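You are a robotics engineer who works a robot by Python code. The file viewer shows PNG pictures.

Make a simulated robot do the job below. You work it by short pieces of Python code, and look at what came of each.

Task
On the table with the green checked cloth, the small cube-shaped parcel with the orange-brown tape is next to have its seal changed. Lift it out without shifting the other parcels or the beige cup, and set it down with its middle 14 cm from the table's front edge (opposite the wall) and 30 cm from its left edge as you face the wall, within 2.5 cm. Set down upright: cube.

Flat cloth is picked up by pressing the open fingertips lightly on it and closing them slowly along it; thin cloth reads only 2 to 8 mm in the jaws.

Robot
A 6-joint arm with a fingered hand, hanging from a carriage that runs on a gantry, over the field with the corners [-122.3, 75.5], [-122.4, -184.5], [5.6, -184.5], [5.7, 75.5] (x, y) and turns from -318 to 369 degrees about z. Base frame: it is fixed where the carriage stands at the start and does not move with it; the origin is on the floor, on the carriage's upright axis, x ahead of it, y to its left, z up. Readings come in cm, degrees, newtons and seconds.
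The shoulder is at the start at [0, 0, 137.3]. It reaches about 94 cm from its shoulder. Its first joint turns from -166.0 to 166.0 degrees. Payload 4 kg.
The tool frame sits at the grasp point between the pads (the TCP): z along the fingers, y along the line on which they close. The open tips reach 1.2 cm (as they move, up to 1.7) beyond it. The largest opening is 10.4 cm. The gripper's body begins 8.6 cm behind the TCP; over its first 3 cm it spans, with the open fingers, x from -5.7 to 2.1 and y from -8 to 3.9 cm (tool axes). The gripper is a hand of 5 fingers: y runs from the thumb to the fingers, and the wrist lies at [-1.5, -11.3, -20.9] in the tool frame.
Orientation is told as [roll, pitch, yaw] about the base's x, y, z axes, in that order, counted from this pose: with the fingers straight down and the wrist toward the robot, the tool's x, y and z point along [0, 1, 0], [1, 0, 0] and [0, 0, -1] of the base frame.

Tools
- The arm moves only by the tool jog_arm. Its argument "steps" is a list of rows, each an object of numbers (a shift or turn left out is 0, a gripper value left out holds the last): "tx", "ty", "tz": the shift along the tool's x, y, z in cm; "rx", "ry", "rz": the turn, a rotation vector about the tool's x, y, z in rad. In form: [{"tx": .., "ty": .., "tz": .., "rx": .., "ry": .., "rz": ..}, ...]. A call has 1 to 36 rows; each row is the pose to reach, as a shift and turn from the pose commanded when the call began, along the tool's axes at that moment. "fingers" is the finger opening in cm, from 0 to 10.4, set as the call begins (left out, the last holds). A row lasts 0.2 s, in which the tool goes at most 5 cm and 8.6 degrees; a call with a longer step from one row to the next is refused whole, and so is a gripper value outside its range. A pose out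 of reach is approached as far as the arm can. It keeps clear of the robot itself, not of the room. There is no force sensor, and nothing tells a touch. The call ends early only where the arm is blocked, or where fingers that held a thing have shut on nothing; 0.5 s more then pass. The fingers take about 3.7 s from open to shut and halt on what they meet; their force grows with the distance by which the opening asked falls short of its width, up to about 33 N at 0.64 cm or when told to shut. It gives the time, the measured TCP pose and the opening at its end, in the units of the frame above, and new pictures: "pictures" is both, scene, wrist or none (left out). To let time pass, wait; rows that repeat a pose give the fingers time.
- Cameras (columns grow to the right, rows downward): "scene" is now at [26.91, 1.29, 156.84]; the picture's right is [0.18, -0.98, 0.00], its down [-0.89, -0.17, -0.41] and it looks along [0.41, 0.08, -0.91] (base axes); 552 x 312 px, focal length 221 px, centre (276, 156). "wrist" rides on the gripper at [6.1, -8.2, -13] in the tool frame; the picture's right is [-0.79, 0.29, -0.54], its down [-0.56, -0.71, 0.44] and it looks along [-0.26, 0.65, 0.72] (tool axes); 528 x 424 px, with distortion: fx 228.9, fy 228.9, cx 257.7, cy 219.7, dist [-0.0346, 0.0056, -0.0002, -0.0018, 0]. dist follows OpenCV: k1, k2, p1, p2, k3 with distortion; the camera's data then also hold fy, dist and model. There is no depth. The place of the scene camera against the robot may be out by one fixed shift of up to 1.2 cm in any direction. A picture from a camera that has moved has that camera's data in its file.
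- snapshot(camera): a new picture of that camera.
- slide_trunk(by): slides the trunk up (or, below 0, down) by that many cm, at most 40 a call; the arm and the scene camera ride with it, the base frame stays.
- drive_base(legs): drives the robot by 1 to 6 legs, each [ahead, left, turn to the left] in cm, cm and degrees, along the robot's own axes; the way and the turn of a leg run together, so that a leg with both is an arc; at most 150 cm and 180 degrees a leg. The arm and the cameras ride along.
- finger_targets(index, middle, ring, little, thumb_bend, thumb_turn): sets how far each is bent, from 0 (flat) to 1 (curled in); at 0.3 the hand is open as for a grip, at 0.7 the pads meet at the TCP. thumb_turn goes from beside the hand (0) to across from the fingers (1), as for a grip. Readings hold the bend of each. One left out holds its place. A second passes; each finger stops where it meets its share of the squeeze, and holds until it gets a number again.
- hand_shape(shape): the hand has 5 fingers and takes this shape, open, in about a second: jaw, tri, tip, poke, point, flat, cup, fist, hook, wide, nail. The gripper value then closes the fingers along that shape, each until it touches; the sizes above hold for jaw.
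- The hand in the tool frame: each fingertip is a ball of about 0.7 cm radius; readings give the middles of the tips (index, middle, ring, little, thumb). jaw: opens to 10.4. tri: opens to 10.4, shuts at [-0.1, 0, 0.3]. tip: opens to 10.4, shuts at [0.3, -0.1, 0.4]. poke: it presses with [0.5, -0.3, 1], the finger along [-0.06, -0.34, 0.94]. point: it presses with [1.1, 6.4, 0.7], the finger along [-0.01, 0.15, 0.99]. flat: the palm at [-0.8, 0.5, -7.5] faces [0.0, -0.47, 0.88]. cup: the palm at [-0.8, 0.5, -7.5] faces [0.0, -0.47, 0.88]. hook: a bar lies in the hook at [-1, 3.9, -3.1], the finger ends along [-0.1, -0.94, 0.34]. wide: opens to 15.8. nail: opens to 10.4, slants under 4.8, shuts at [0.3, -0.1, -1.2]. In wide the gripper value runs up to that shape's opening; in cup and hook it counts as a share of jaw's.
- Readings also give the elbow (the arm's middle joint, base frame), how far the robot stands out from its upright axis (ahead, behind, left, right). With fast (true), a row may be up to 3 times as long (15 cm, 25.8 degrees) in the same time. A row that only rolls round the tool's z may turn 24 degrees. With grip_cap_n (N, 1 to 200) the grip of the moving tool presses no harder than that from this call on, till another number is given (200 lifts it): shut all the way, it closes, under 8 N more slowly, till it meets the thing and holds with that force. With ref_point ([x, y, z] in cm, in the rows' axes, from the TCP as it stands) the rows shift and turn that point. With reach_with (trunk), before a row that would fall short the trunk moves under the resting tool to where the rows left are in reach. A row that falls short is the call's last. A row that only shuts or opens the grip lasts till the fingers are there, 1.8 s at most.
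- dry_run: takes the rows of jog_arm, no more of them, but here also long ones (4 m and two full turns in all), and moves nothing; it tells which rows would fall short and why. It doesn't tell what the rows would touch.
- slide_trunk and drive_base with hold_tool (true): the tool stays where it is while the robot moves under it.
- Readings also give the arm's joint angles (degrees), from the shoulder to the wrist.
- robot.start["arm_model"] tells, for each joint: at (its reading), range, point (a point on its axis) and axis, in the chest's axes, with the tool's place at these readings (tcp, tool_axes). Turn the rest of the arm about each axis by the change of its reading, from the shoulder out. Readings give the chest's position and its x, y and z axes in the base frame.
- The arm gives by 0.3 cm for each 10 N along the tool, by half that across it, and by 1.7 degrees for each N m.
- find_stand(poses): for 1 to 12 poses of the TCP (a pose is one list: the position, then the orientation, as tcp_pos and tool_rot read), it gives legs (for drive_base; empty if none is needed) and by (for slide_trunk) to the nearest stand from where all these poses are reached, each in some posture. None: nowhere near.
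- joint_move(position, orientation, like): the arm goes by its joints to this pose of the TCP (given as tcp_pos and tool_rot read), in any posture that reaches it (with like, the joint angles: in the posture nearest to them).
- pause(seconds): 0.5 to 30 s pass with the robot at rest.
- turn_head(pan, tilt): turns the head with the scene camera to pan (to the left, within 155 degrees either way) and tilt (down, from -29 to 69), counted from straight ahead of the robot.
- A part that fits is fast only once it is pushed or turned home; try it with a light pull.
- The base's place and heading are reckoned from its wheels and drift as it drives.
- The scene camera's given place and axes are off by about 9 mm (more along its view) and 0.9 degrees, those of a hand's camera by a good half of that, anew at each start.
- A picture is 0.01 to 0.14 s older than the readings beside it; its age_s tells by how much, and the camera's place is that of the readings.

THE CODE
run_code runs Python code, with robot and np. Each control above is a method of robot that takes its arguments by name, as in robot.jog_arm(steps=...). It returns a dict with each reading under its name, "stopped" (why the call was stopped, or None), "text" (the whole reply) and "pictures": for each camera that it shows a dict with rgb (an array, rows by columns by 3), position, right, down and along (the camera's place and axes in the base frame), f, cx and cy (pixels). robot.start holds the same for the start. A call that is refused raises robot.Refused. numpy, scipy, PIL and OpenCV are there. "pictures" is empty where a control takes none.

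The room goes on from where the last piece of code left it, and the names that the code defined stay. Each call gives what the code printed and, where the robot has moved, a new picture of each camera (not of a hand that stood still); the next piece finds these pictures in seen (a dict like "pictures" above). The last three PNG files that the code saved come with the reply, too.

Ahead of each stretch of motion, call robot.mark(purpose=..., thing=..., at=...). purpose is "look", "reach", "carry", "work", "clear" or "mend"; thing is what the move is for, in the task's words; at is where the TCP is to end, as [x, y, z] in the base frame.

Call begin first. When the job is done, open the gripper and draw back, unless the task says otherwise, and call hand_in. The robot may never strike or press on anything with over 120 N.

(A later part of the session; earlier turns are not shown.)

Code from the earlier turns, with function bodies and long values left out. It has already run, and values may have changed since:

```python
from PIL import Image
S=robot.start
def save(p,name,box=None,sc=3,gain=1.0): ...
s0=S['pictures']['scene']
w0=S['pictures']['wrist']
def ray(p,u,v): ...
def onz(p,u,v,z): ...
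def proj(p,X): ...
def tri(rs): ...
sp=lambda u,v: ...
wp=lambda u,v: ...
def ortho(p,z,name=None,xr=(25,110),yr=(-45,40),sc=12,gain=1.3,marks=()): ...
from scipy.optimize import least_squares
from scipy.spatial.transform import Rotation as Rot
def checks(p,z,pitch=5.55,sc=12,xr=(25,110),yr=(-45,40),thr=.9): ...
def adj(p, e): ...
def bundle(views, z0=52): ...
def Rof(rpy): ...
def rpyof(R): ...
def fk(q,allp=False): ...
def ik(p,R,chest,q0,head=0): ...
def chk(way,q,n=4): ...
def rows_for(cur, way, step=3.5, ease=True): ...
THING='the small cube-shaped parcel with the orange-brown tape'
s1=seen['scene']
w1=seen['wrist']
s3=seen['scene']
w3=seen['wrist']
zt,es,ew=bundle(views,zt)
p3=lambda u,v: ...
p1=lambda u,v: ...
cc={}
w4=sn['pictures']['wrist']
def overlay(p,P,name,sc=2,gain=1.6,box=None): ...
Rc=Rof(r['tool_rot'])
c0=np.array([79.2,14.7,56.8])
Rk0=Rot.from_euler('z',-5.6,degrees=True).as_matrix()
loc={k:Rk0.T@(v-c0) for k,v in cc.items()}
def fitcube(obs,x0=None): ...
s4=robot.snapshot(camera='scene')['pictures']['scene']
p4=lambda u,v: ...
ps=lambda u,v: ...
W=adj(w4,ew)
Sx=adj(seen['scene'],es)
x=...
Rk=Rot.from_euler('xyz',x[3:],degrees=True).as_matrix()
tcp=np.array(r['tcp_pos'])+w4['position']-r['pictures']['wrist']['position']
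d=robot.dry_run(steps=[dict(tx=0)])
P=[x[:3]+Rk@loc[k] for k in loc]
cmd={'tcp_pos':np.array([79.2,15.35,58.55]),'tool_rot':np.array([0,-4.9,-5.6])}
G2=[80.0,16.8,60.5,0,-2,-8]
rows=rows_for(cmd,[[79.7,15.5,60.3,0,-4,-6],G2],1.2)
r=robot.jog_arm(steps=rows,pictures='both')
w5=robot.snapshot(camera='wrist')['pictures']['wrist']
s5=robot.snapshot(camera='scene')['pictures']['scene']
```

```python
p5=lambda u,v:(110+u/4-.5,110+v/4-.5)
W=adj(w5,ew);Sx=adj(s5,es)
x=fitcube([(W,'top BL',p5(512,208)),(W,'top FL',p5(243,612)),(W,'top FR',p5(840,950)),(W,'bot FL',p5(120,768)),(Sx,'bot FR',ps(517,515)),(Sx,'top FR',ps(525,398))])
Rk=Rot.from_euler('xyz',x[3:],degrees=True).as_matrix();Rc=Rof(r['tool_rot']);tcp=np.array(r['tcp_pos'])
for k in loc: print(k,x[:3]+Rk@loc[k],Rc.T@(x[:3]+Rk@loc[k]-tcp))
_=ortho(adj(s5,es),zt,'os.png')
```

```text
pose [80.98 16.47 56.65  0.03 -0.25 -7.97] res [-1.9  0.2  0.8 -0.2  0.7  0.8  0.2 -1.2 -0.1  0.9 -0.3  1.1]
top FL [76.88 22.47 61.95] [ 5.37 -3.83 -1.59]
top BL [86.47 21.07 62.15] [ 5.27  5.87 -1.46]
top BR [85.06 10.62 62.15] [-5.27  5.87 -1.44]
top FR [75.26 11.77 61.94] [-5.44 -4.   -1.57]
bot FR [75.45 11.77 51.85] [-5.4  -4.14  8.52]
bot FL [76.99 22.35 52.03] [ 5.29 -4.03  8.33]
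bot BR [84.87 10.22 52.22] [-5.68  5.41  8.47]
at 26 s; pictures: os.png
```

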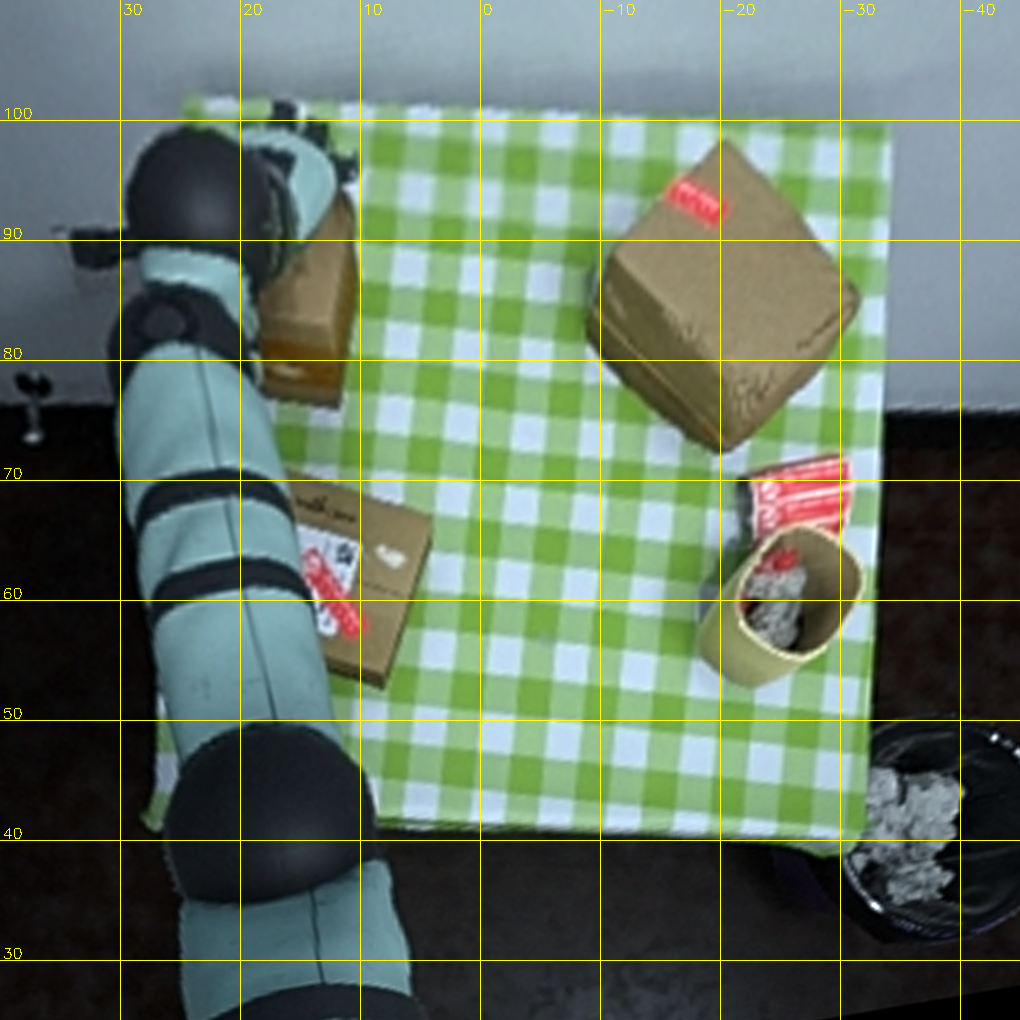

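```python
robot.mark(purpose='reach',thing=THING,at=[80.0,16.6,60.1])
r=robot.jog_arm(steps=[dict(tz=.4)]*8,fingers=0,grip_cap_n=20,pictures='both');print(r['text'])
w6=robot.snapshot(camera='wrist')['pictures']['wrist'];s6=robot.snapshot(camera='scene')['pictures']['scene']
P=[x[:3]+Rk@loc[k] for k in loc]
overlay(adj(s6,es),P+[[101.7,24.9,zt]],'sc.png',8,1.5,(220,70,340,190))
overlay(adj(w6,ew),P,'ov.png',4,2.2,(110,110,380,424))
```

```text
t: 28.6
tcp_pos: [80.08, 16.54, 60.47]
tool_rot: [-0.2, -2.3, -7.9]
grip_width: 11.03
shape: wide
bend: [0.29, 0.33, 0.29, 0.26, 0.22, 0.97]
fingertips: [[1.2, 6.3, -0.16], [-1.02, 5.44, 0.4], [-3.04, 6.05, -0.11], [-5.46, 5.69, -1.98], [0.15, -6.82, -0.18]]
joint angles: [-13.0, 51.4, 0.0, 36.2, 20.2, -48.4, 0.9]
elbow: [36.57, 12.42, 85.94]
joints allow a turn about the tool's z of: [10.0, -30.0]
trunk travel left (down, up): [-1.4, 58.4]
robot x, y, heading: [5.48, 5.61, 0.2]
stands out: [82.1, 9.4, 20.8, 9.4]
chest position: [5.5, 5.16, 106.39]
chest axes: [[1.0, 0.0, 0.0005], [0.0, 1.0, -0.0002], [-0.0005, 0.0002, 1.0]]
head pan, tilt: [10.6, 65.6]
at 29 s; pictures: scene, wrist, sc.png, ov.png
```

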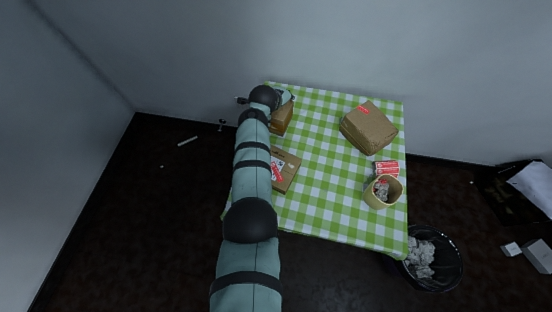

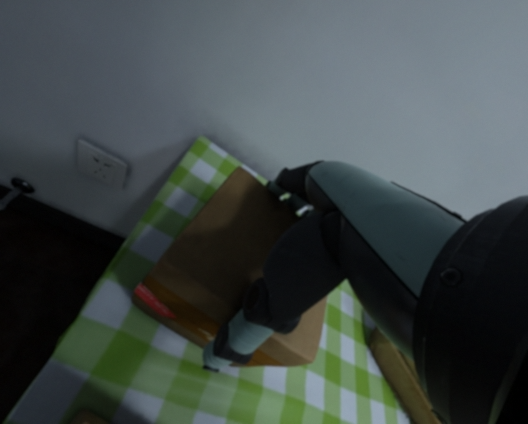

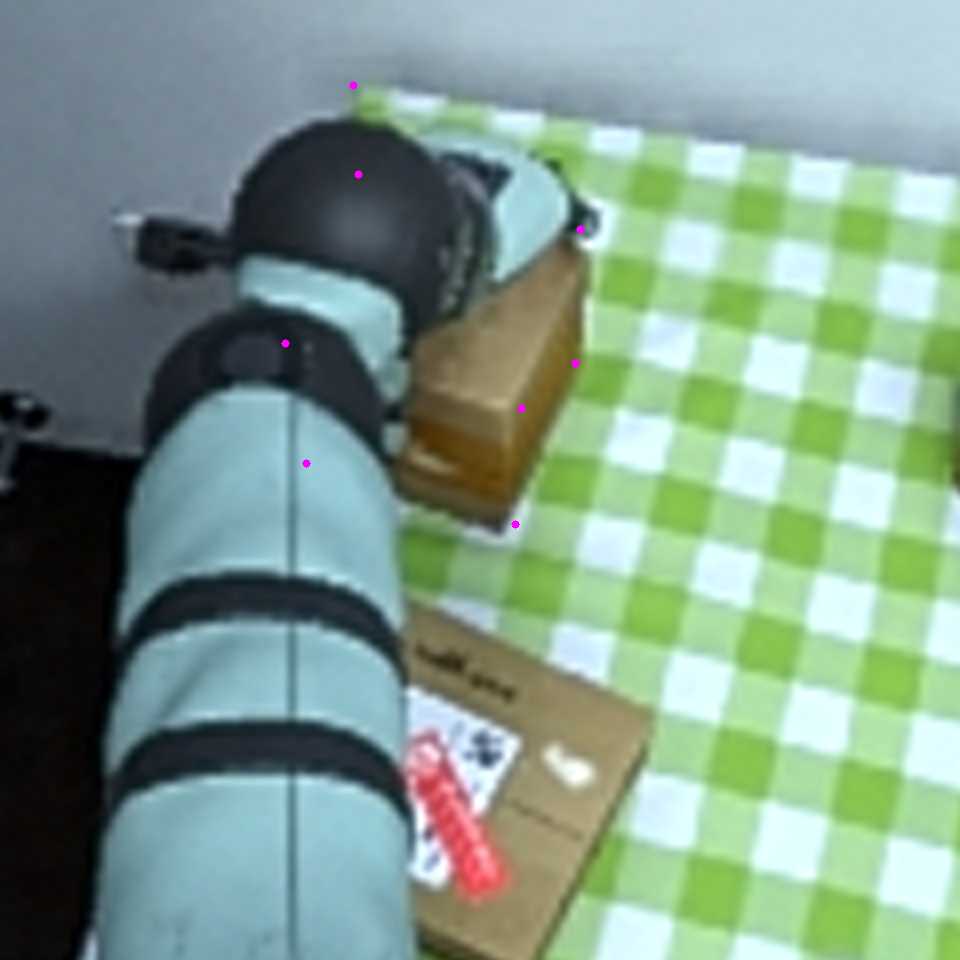

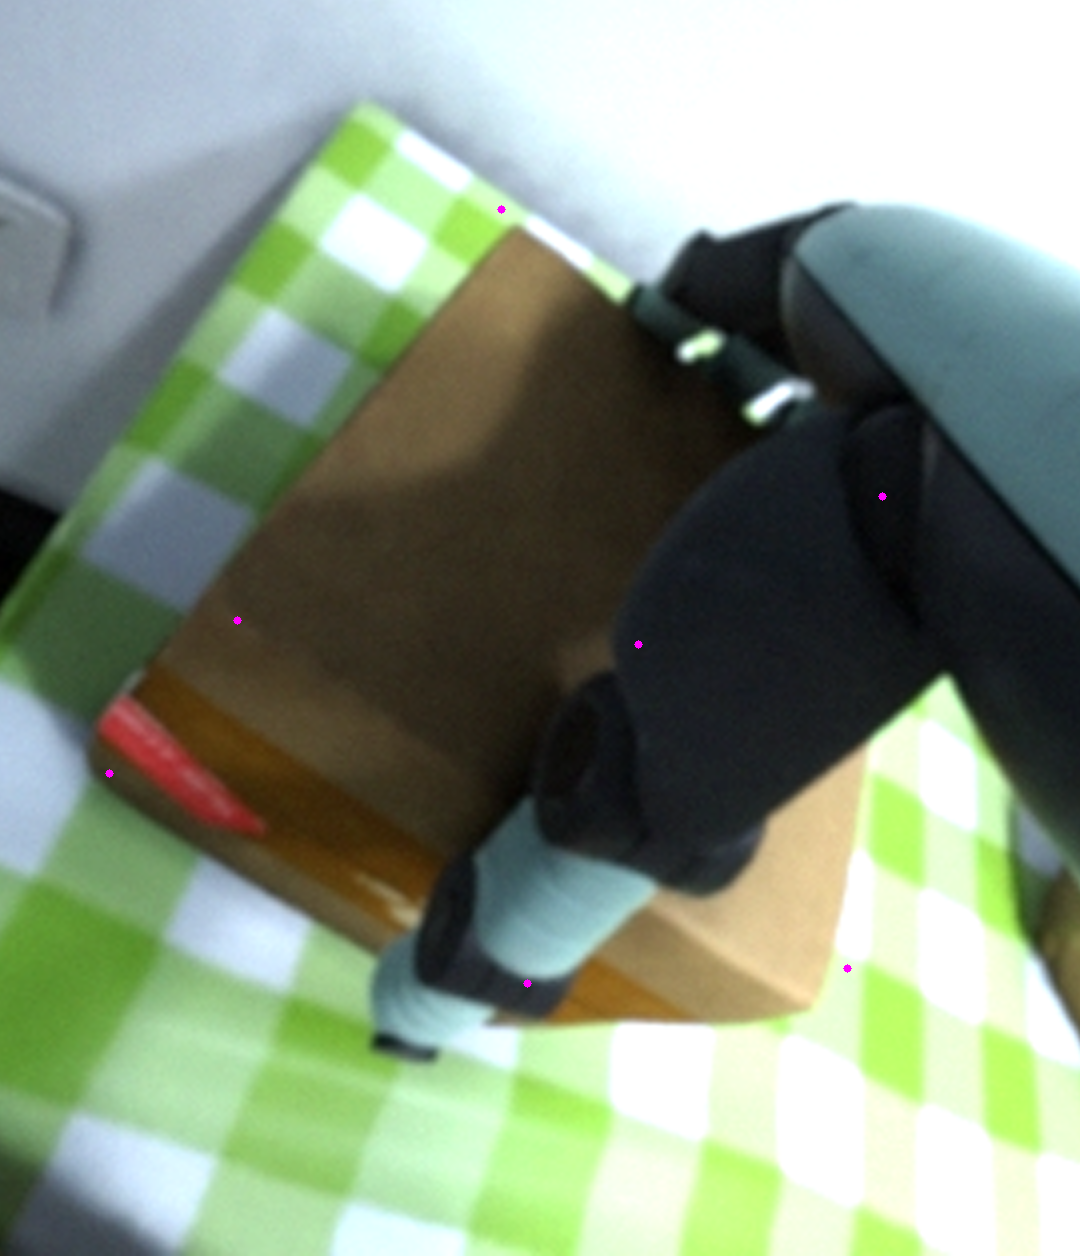

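```python
def crop(p,box,sc,g): return np.array(Image.fromarray((255*np.clip(p['rgb']/255*g,0,1)**.7).astype(np.uint8)).crop(box).resize(((box[2]-box[0])*sc,(box[3]-box[1])*sc),Image.BICUBIC))
Image.fromarray(np.hstack([crop(p,(245,140,345,240),6,1.8) for p in (w0,w3)])).save('f.png')
Image.fromarray(np.hstack([crop(p,(185,200,355,424),3,1.8) for p in (w1,w3,w6)])).save('t.png')
Image.fromarray(np.hstack([crop(s0,(335,215,405,305),8,2.2),crop(s3,(255,50,325,140),8,1.3)])).save('h.png')
Rc0=Rof(S['tool_rot']);print((proj(adj(s0,es),np.array(S['tcp_pos'])+np.array(S['fingertips'])@Rc0.T)+.5-[335,215])*8)
```

```text
[[176.47 125.16]
 [228.08 130.34]
 [287.46 139.69]
 [367.83 158.29]
 [201.41 454.35]]
at 29 s; pictures: f.png, t.png, h.png
```

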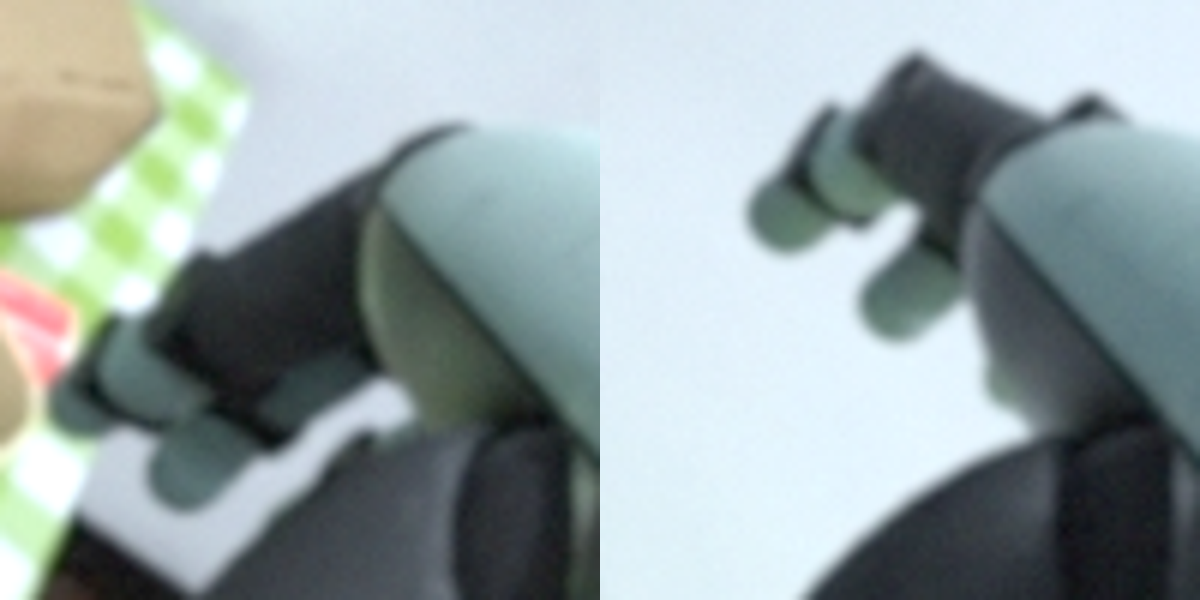

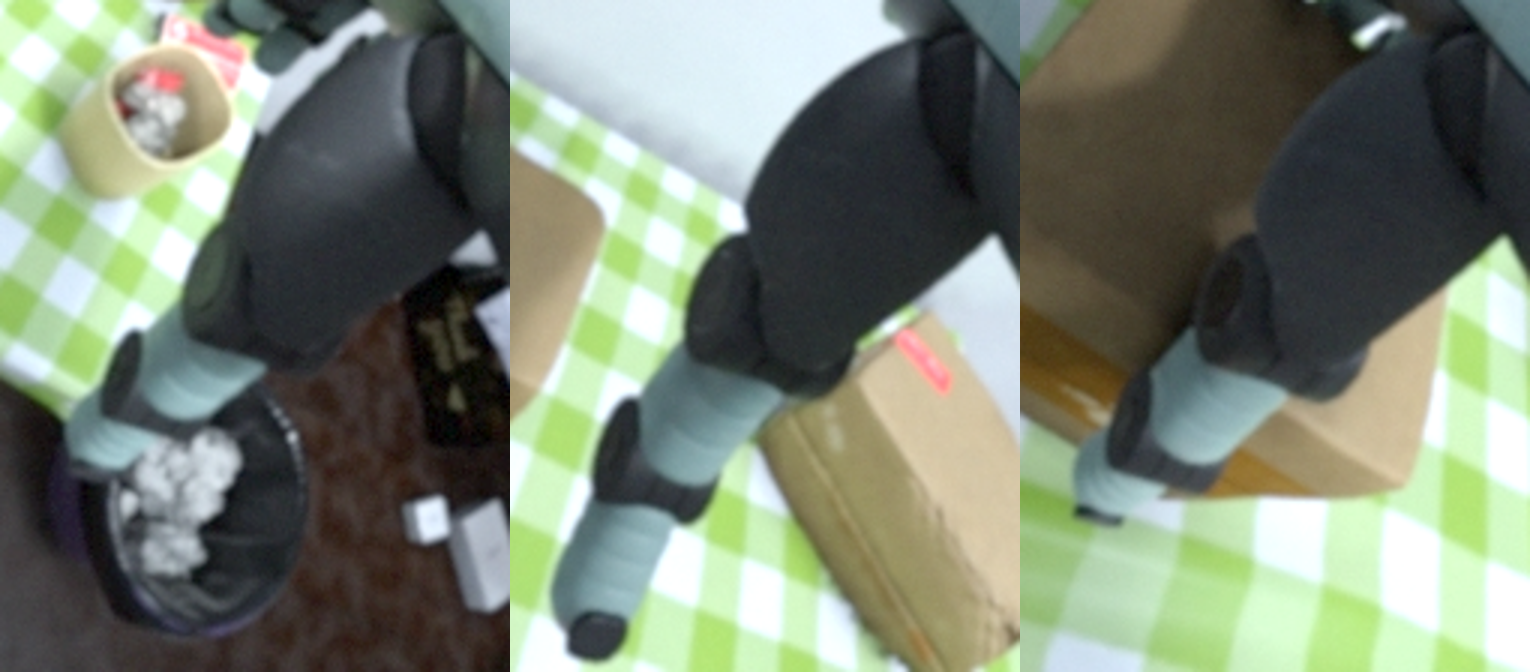

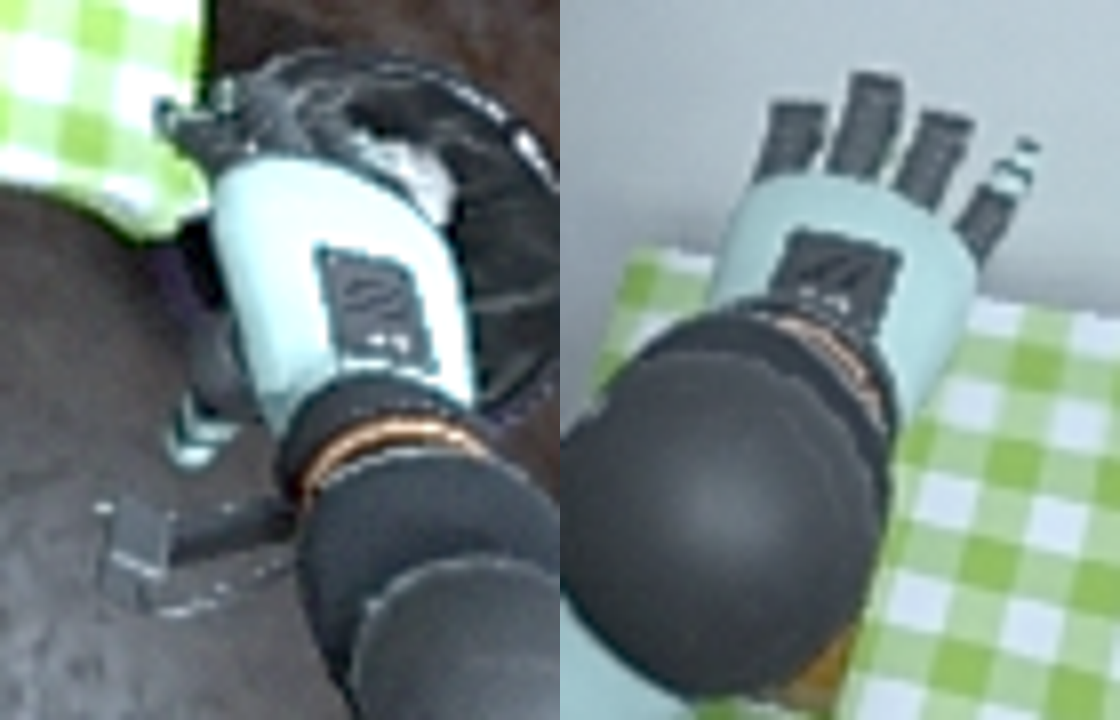

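```python
W=adj(w6,ew);Sx=adj(s6,es)
x=fitcube([(W,'top BL',p5(518,225)),(W,'top FL',p5(203,597)),(W,'top FR',p5(812,1010)),(W,'bot FL',p5(85,765)),(Sx,'bot FR',ps(500,533)),(Sx,'top FR',ps(507,410))])
Rk=Rot.from_euler('xyz',x[3:],degrees=True).as_matrix();Rc=Rof(r['tool_rot']);tcp=np.array(r['tcp_pos'])
for k in loc: print(k,x[:3]+Rk@loc[k],Rc.T@(x[:3]+Rk@loc[k]-tcp))
# thumb joints in the start pose, from both cameras
hs=lambda u,v:(335+u/8-.5,215+v/8-.5);tw=lambda u,v:(185+u/3-.5,200+v/3-.5)
for n,a,b in [('tip',(190,455),(105,450)),('IP',(205,425),(155,395)),('MCP',(218,375),(265,310))]:
    X,e=tri([ray(adj(s0,es),*hs(*a)),ray(adj(w0,ew),*tw(*b))]);print(n,Rc0.T@(X-S['tcp_pos']),e)
w7=robot.snapshot(camera='wrist')['pictures']['wrist'];overlay(adj(w7,ew),[x[:3]+Rk@loc[k] for k in loc],'ov.png',4,2.2,(110,110,380,424));print(w7['position'],w6['position'])
```

```text
pose [ 80.58  16.62  56.51   0.08   0.38 -12.92] res [-1.4 -0.3  0.6 -0.3  0.3  0.6  0.3 -0.5 -0.1  0.7 -0.4  1.5]
top FL [77.06 22.94 61.87] [ 5.91 -3.81 -1.58]
top BL [86.5  20.71 61.96] [ 5.01  5.84 -1.27]
top BR [84.19 10.43 61.95] [-5.49  4.97 -1.26]
top FR [74.53 12.42 61.85] [-4.85 -4.87 -1.56]
bot FR [74.61 12.44 51.76] [-4.78 -5.2   8.52]
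bot FL [77.06 22.84 51.95] [ 5.85 -4.19  8.34]
bot BR [83.86 10.08 52.03] [-5.85  4.29  8.64]
tip [-0.01 -5.94  1.2 ] [0.04, 0.04]
IP [-0.17 -4.85  0.09] [0.04, 0.04]
MCP [ 0.12 -3.41 -3.1 ] [0.41, 0.41]
[72.43 23.99 73.12] [72.49 23.95 73.01]
at 32 s; pictures: ov.png
```

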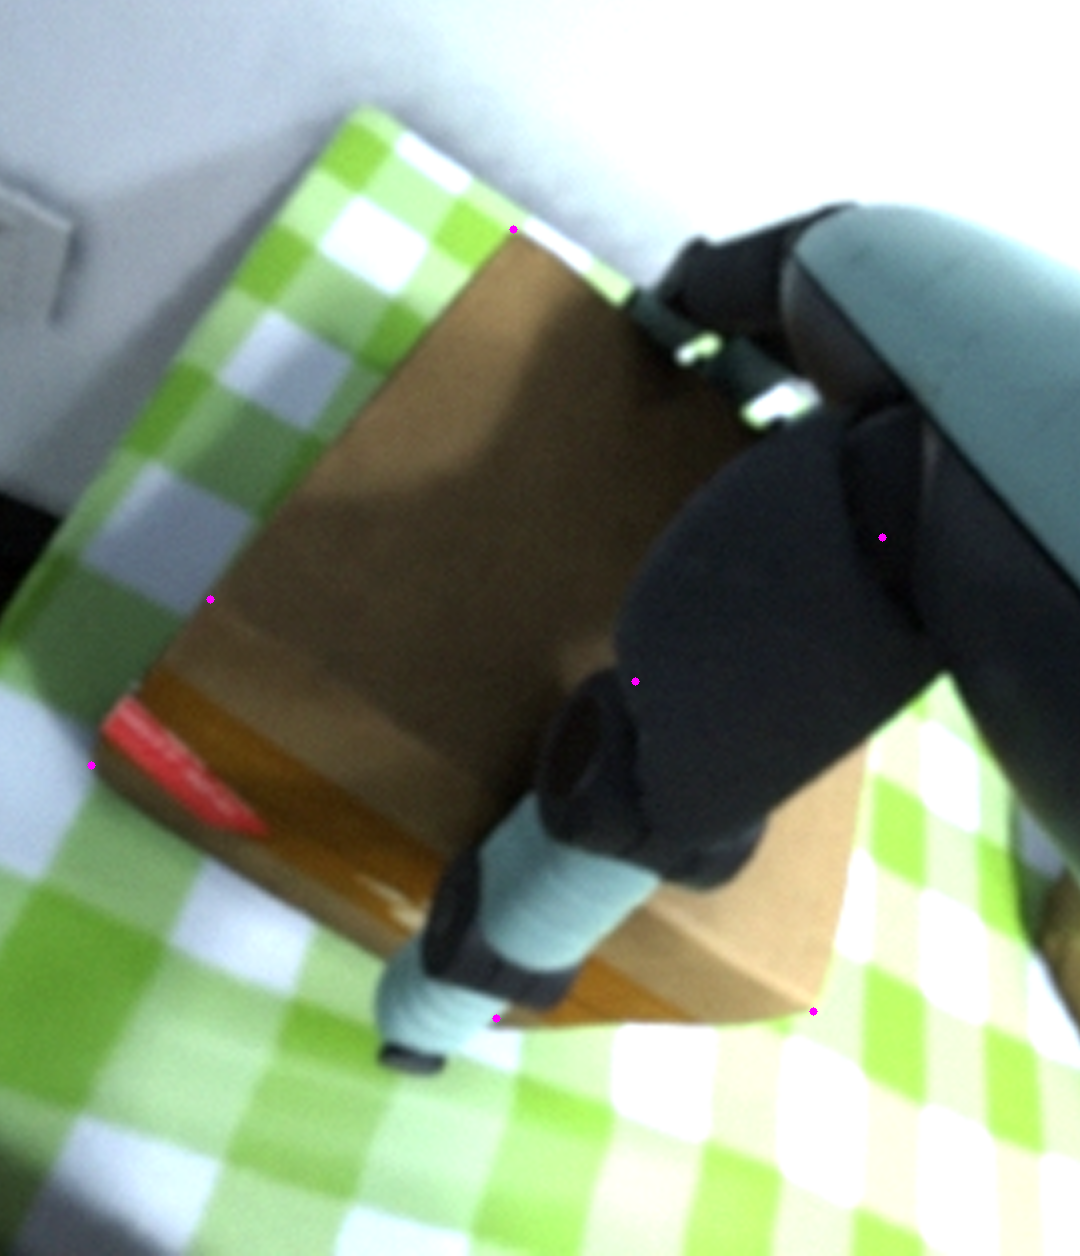

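```python
wt=dict(position=np.array([6.1,-8.2,-13.]),f=228.9,fy=228.9,cx=257.7,cy=219.7,dist=w0['dist'])
for k in ('right','down','along'): wt[k]=Rc0.T@w0[k]
print(Rc0.T@(w0['position']-S['tcp_pos']))
T=np.array([[1.1,5.8,.3],[-1,5.9,.4],[0,-5.9,.2],[1.44,8.53,-1.62],[-1.01,8.65,-1.61],[.04,-8.49,-1.54]])
U=np.array([[258.3,206.7],[276.7,218],[219.3,346.7],[275.8,175.3],[294.5,190.5],[213.3,401.7]])-.5
print((proj(wt,T)-U).round(1).tolist());print((proj(adj(wt,ew),T)-U).round(1).tolist())
q=least_squares(lambda e:np.r_[(proj(adj(wt,e),T)-U).ravel()/2,e/[.3,.3,.4,.3,.3,.3]],np.zeros(6));print(q.x,q.fun[:12].round(1))
cam=adj(wt,q.x)
def onx(uv,x):
    o,d=ray(cam,*uv);return o+d*(x-o[0])/d[0]
D=[((207,275),(120,375),(-5.87,.18)),((202,288),(105,440),(-8.49,-1.54)),((202,290),(107,415),(-6.82,-.18))]
for xo in (.6,.9,1.2,1.5,1.8):
    print('x',xo)
    for m,i,t in D:
        a=onx(tw(*m),xo+.25)[1:];b=onx(tw(*i),xo)[1:];print('   MCP',a,'IP',b,'L1 %.2f L2 %.2f'%(np.linalg.norm(a-b),np.linalg.norm(b-t)))
for n,uv in [('PIP wide',(295,158)),('DIP wide',(282,168)),('PIP jaw',(276,192)),('DIP jaw',(263,202))]: print(n,onx(uv,1.2))
Image.fromarray(np.hstack([crop(p,(195,265,310,424),4,2.5) for p in (w1,w3,w7)])).save('t.png')
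```

```text
[  6.22  -8.16 -13.14]
[[8.9, -1.3], [8.3, 0.6], [8.5, 9.5], [8.8, -3.1], [10.6, -2.6], [9.4, 18.2]]
[[6.0, -4.3], [5.2, -2.8], [7.1, -0.1], [5.3, -5.5], [6.9, -5.5], [8.0, 2.9]]
[ 0.57  0.01 -0.97  0.03  0.25  0.03] [ 0.6 -0.3  0.   0.4  0.1  0.1  0.2 -0.4  0.8 -0.6 -0.3  0.4]
x 0.6
   MCP [-3.6  -3.65] IP [-4.96 -0.88] L1 3.08 L2 1.40
   MCP [-3.84 -3.62] IP [-6.17 -1.32] L1 3.28 L2 2.33
   MCP [-3.88 -3.65] IP [-5.72 -0.99] L1 3.23 L2 1.36
x 0.9
   MCP [-3.9  -4.26] IP [-5.17 -1.63] L1 2.93 L2 1.94
   MCP [-4.13 -4.24] IP [-6.32 -2.04] L1 3.11 L2 2.23
   MCP [-4.17 -4.26] IP [-5.89 -1.72] L1 3.07 L2 1.80
x 1.2
   MCP [-4.2  -4.88] IP [-5.38 -2.37] L1 2.77 L2 2.60
   MCP [-4.41 -4.86] IP [-6.46 -2.75] L1 2.93 L2 2.37
   MCP [-4.45 -4.88] IP [-6.05 -2.46] L1 2.90 L2 2.41
x 1.5
   MCP [-4.5 -5.5] IP [-5.59 -3.11] L1 2.62 L2 3.31
   MCP [-4.7  -5.47] IP [-6.6  -3.47] L1 2.76 L2 2.71
   MCP [-4.74 -5.49] IP [-6.22 -3.2 ] L1 2.73 L2 3.08
x 1.8
   MCP [-4.8  -6.11] IP [-5.8  -3.86] L1 2.47 L2 4.04
   MCP [-4.99 -6.09] IP [-6.74 -4.19] L1 2.58 L2 3.18
   MCP [-5.02 -6.11] IP [-6.39 -3.94] L1 2.57 L2 3.78
PIP wide [ 1.2   8.81 -3.98]
DIP wide [ 1.2   9.43 -1.95]
PIP jaw [ 1.2   5.25 -2.62]
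DIP jaw [ 1.2   5.51 -0.63]
at 32 s; pictures: t.png
```

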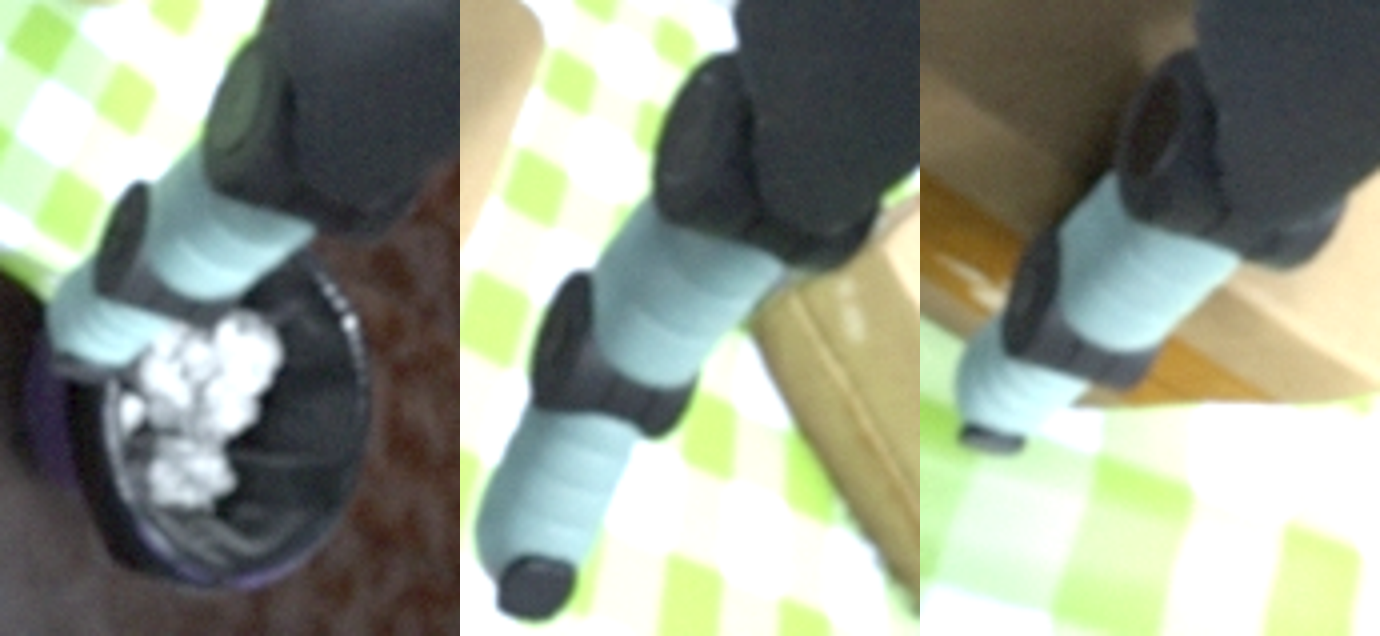

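```python
cmd={'tcp_pos':np.array([80.01,16.62,60.1]),'tool_rot':np.array([-0.1,-1.9,-7.7])}
G3=[78.65,17.3,60.25,0,-0.5,-12.5]
robot.mark(purpose='mend',thing=THING,at=G3[:3])
rows=rows_for(cmd,[G3],.9)
rows=[dict(tz=-.2)]+rows
r=robot.jog_arm(steps=rows,fingers=13.7,pictures='wrist');print(r['text']);w8=r['pictures']['wrist']
if not r['stopped']:
    r=robot.finger_targets(thumb_bend=.7);print(r['text'])
w9=robot.snapshot(camera='wrist')['pictures']['wrist'];s9=robot.snapshot(camera='scene')['pictures']['scene']
P=[x[:3]+Rk@loc[k] for k in loc]
overlay(adj(w9,ew),P,'ov.png',4,2.2,(110,110,380,424));overlay(adj(s9,es),P,'sc.png',8,1.5,(220,70,340,190))
```

```text
t: 34.2
tcp_pos: [78.69, 17.45, 60.27]
tool_rot: [-0.1, -0.5, -13.0]
grip_width: 13.93
shape: wide
bend: [0.17, 0.21, 0.19, 0.1, 0.07, 0.97]
fingertips: [[1.29, 7.9, -1.07], [-0.98, 7.47, -0.73], [-3.29, 7.67, -1.1], [-5.76, 6.73, -2.84], [0.04, -7.72, -0.67]]
joint angles: [-15.6, 51.3, 0.0, 36.7, 27.4, -50.8, 1.4]
elbow: [35.99, 13.87, 86.11]
joints allow a turn about the tool's z of: [10.0, -40.0]
trunk travel left (down, up): [-1.4, 58.4]
robot x, y, heading: [5.48, 5.61, 0.2]
stands out: [82.2, 9.4, 22.5, 9.4]
chest position: [5.47, 5.19, 106.39]
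chest axes: [[1.0, 0.0, 0.0002], [0.0, 1.0, 0.0], [-0.0002, 0.0, 1.0]]
head pan, tilt: [10.6, 65.6]
t: 35.5
tcp_pos: [78.65, 17.58, 60.39]
tool_rot: [-0.1, -0.5, -13.1]
grip_width: 11.33
shape: fingers
bend: [0.15, 0.21, 0.18, 0.05, 0.33, 0.96]
fingertips: [[1.4, 8.12, -1.17], [-0.98, 7.47, -0.73], [-3.31, 7.7, -1.1], [-5.84, 7.04, -3.08], [0.43, -4.45, 0.53]]
joint angles: [-15.6, 51.3, 0.0, 36.9, 27.5, -50.9, 1.4]
elbow: [35.99, 13.87, 86.11]
trunk travel left (down, up): [-1.4, 58.4]
robot x, y, heading: [5.48, 5.61, 0.2]
stands out: [82.5, 9.4, 22.5, 9.4]
chest position: [5.46, 5.2, 106.39]
chest axes: [[1.0, 0.0, 0.0001], [0.0, 1.0, 0.0001], [-0.0001, -0.0001, 1.0]]
head pan, tilt: [10.6, 65.6]
at 36 s; pictures: scene, wrist, ov.png, sc.png
```

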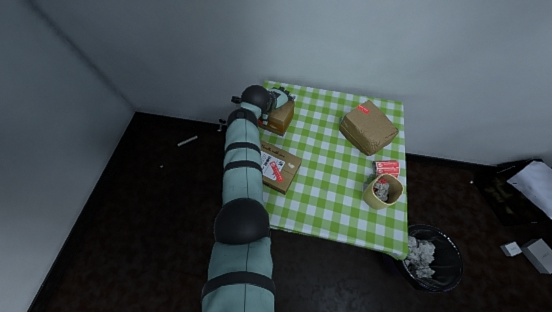

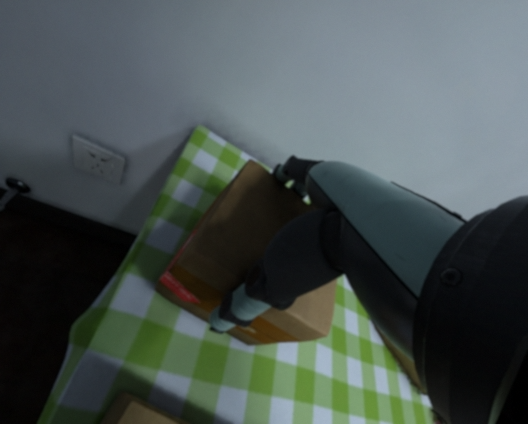

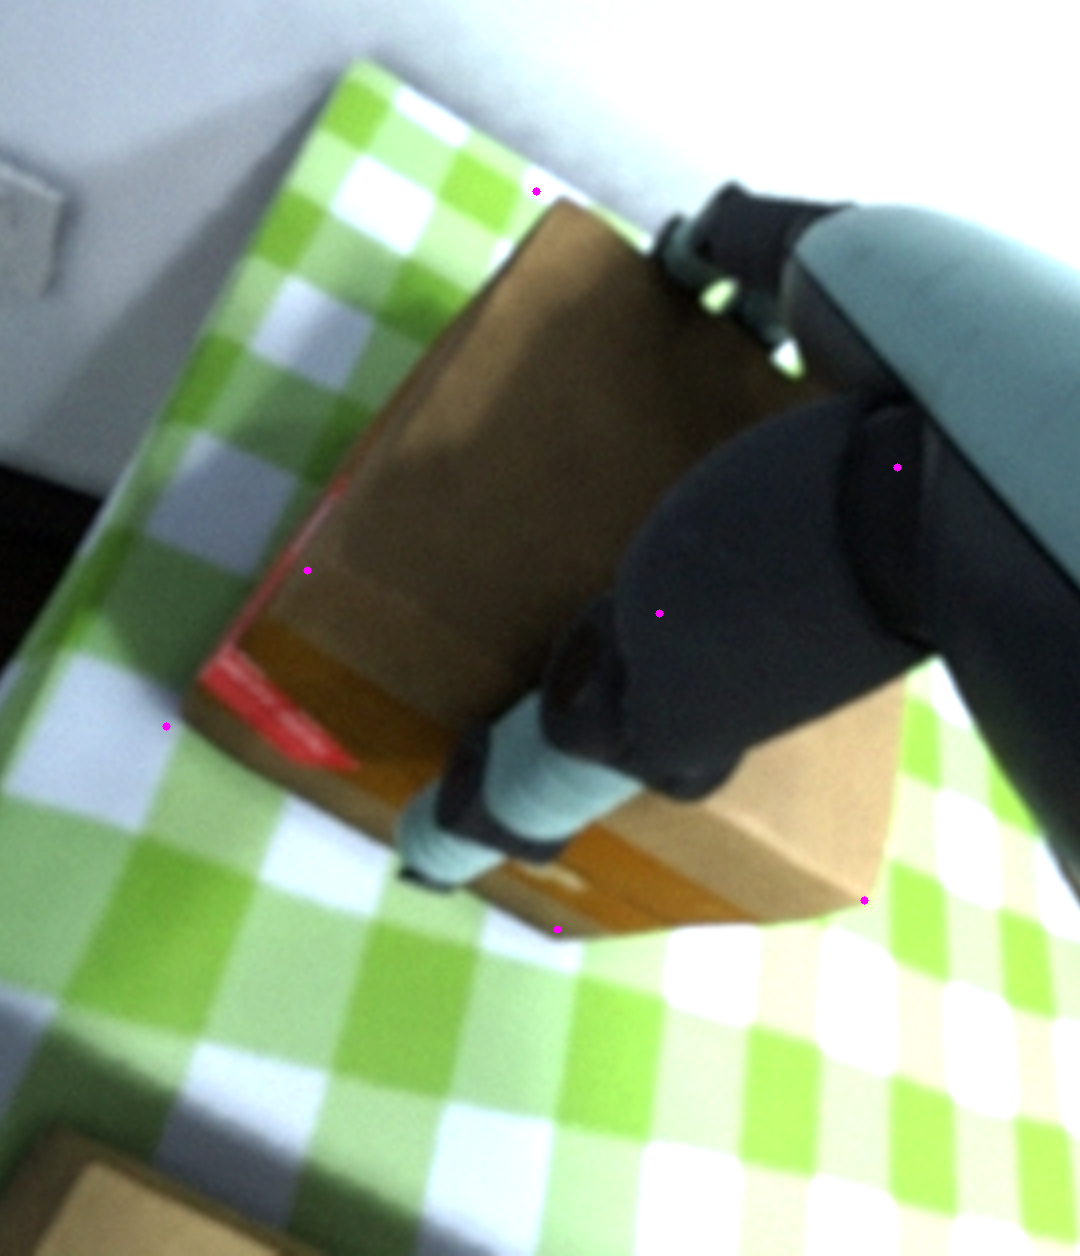

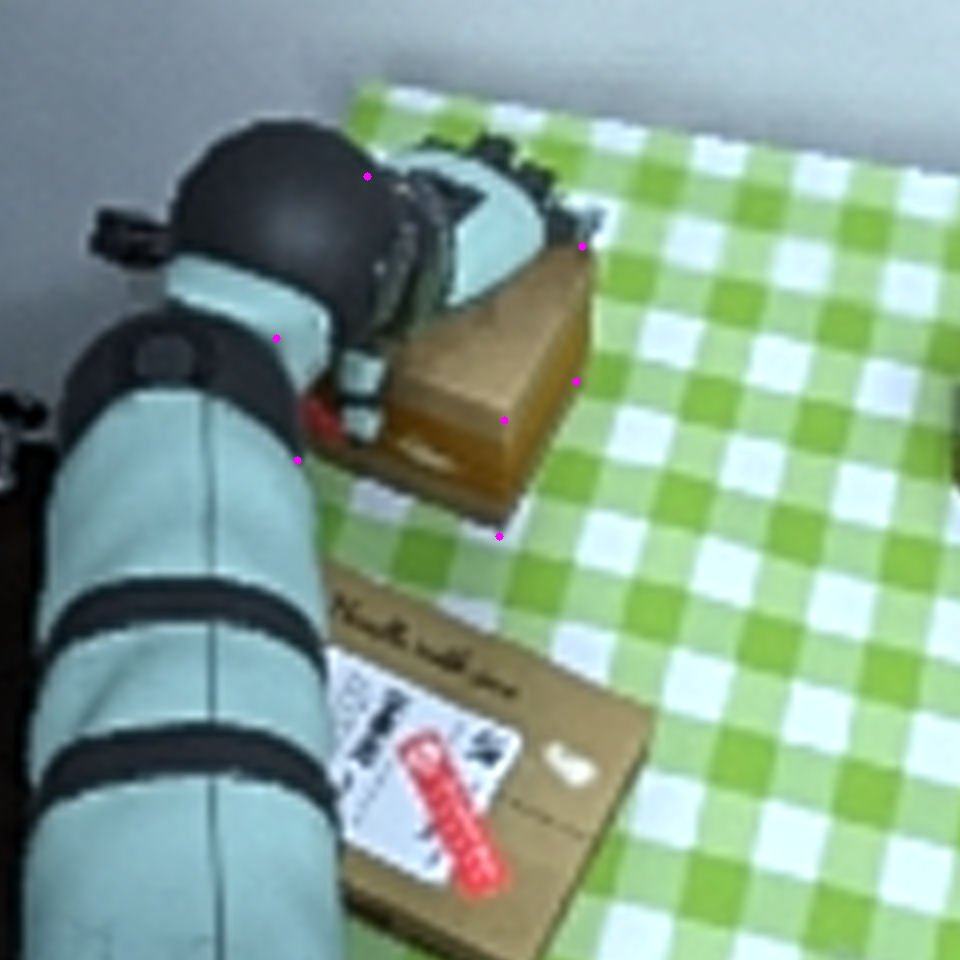

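```python
robot.mark(purpose='carry',thing=THING,at=[54,-3,60.3])
r=robot.jog_arm(steps=[dict(tz=-z) for z in (.3,.9,1.7,2.5)],pictures='both');print(r['text'])
w10=robot.snapshot(camera='wrist')['pictures']['wrist'];s10=robot.snapshot(camera='scene')['pictures']['scene']
Image.fromarray(np.hstack([crop(p,(140,140,350,370),3,2.0) for p in (w9,w10)])).save('t.png')
overlay(adj(s10,es),np.array(P)+[0,0,2.4],'sc.png',8,1.5,(220,70,340,190))
```

```text
t: 36.9
tcp_pos: [78.78, 17.29, 62.63]
tool_rot: [-0.1, -0.4, -13.0]
grip_width: 10.82
shape: fingers
bend: [0.16, 0.21, 0.18, 0.11, 0.33, 0.97]
fingertips: [[1.31, 8.0, -1.1], [-1.0, 7.58, -0.68], [-3.31, 7.7, -1.1], [-5.7, 6.67, -2.73], [0.45, -4.26, 0.7]]
joint angles: [-15.7, 51.1, 0.0, 41.6, 30.4, -54.9, -2.2]
elbow: [35.52, 13.74, 85.62]
joints allow a turn about the tool's z of: [10.0, -50.0]
trunk travel left (down, up): [-1.4, 58.4]
robot x, y, heading: [5.48, 5.61, 0.2]
stands out: [82.4, 9.5, 22.3, 9.4]
chest position: [5.45, 5.2, 106.39]
chest axes: [[1.0, 0.0, 0.0], [0.0, 1.0, 0.0001], [0.0, -0.0001, 1.0]]
head pan, tilt: [10.6, 65.6]
at 37 s; pictures: scene, wrist, t.png, sc.png
```

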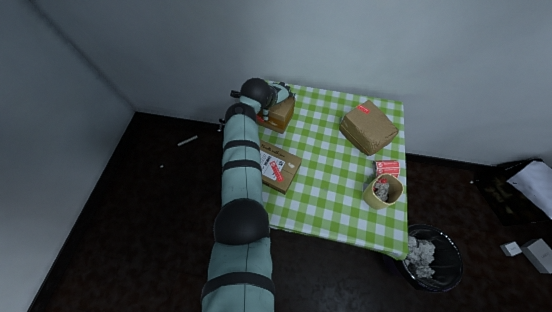

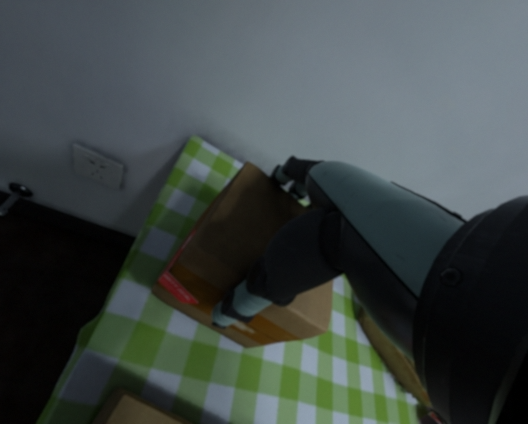

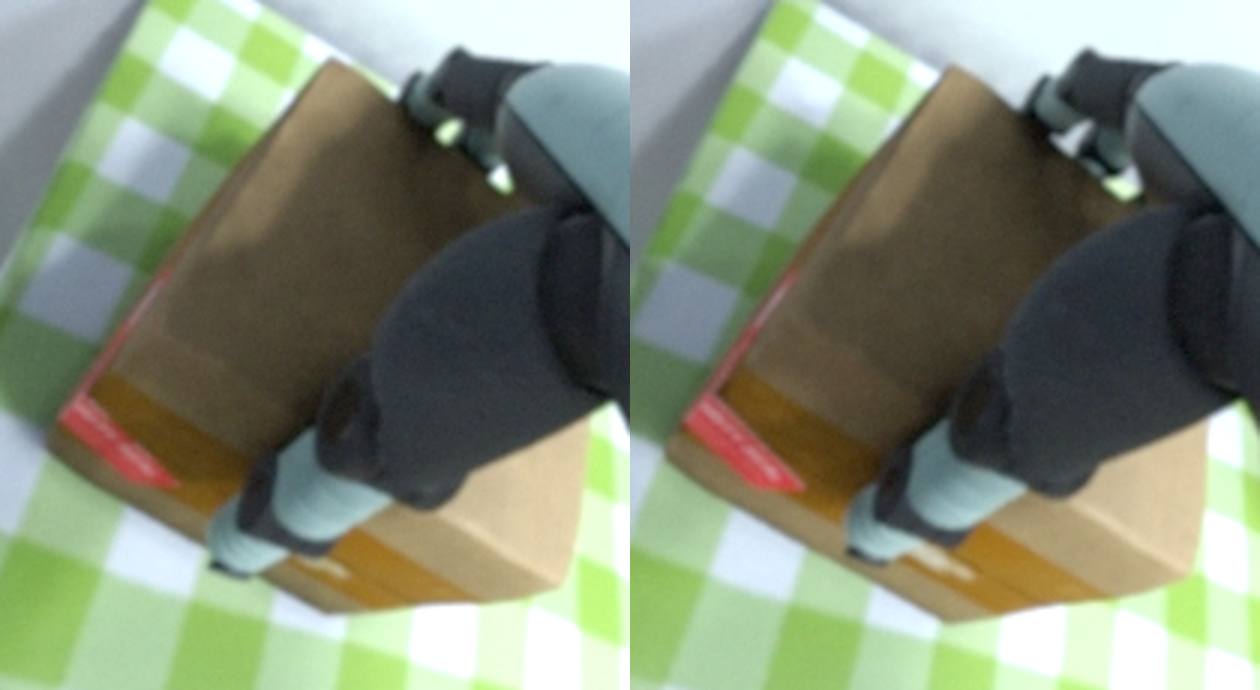

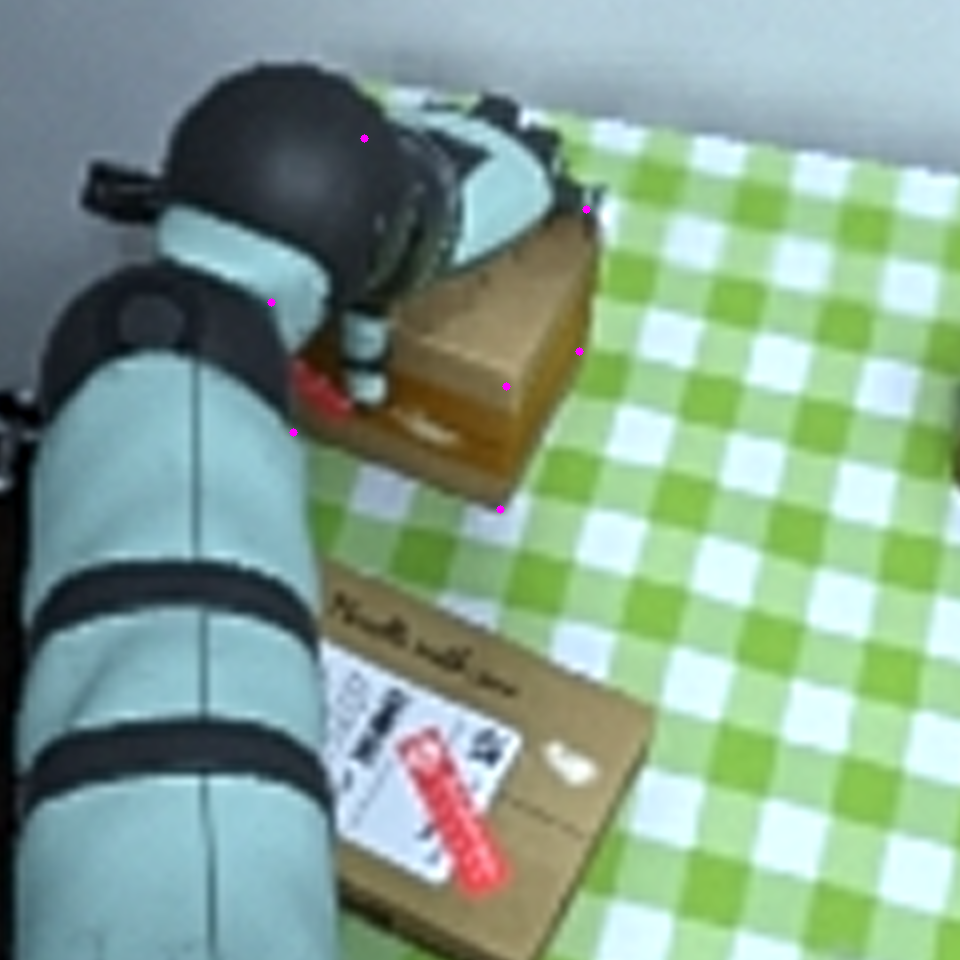

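```python
w11=robot.snapshot(camera='wrist')['pictures']['wrist']
pt=lambda u,v:(140+(u-630)/3-.5,140+v/3-.5)
W=adj(w10,ew);Sx=adj(s10,es)
x=fitcube([(W,'top BL',pt(952,62)),(W,'top FL',pt(780,318)),(W,'top FR',pt(1191,578)),(W,'bot FL',pt(664,452)),(W,'bot FR',pt(947,625)),(Sx,'bot FR',ps(502,510)),(Sx,'top FR',ps(520,368))])
Rk=Rot.from_euler('xyz',x[3:],degrees=True).as_matrix();Rc=Rof(r['tool_rot']);tcp=np.array(r['tcp_pos'])
for k in loc: print(k,x[:3]+Rk@loc[k],Rc.T@(x[:3]+Rk@loc[k]-tcp))
Image.fromarray(np.hstack([crop(p,(140,140,350,370),3,2.0) for p in (w10,w11)])).save('t.png')
_=ortho(adj(s1,es),zt,'os.png');_=ortho(adj(w1,ew),zt,'ow.png',xr=(35,70),yr=(-35,30),sc=18)
```

```text
pose [ 80.59  16.43  58.78   0.46   3.51 -14.97] res [-0.8  0.1  1.  -1.1 -0.7  1.2 -0.7  0.8  1.7 -1.4 -0.6  0.6 -1.4  1.9]
top FL [77.58 22.75 64.44] [ 5.05 -2.38 -1.83]
top BL [86.93 20.19 63.99] [ 4.66  7.29 -1.32]
top BR [84.25 10.   63.91] [-5.88  6.98 -1.22]
top FR [74.67 12.33 64.35] [-5.76 -2.88 -1.73]
bot FR [74.24 12.56 54.27] [-5.62 -3.42  8.34]
bot FL [77.07 22.86 54.53] [ 5.06 -2.97  8.07]
bot BR [83.4   9.86 54.01] [-6.18  6.11  8.67]
at 38 s; pictures: t.png, os.png, ow.png
```

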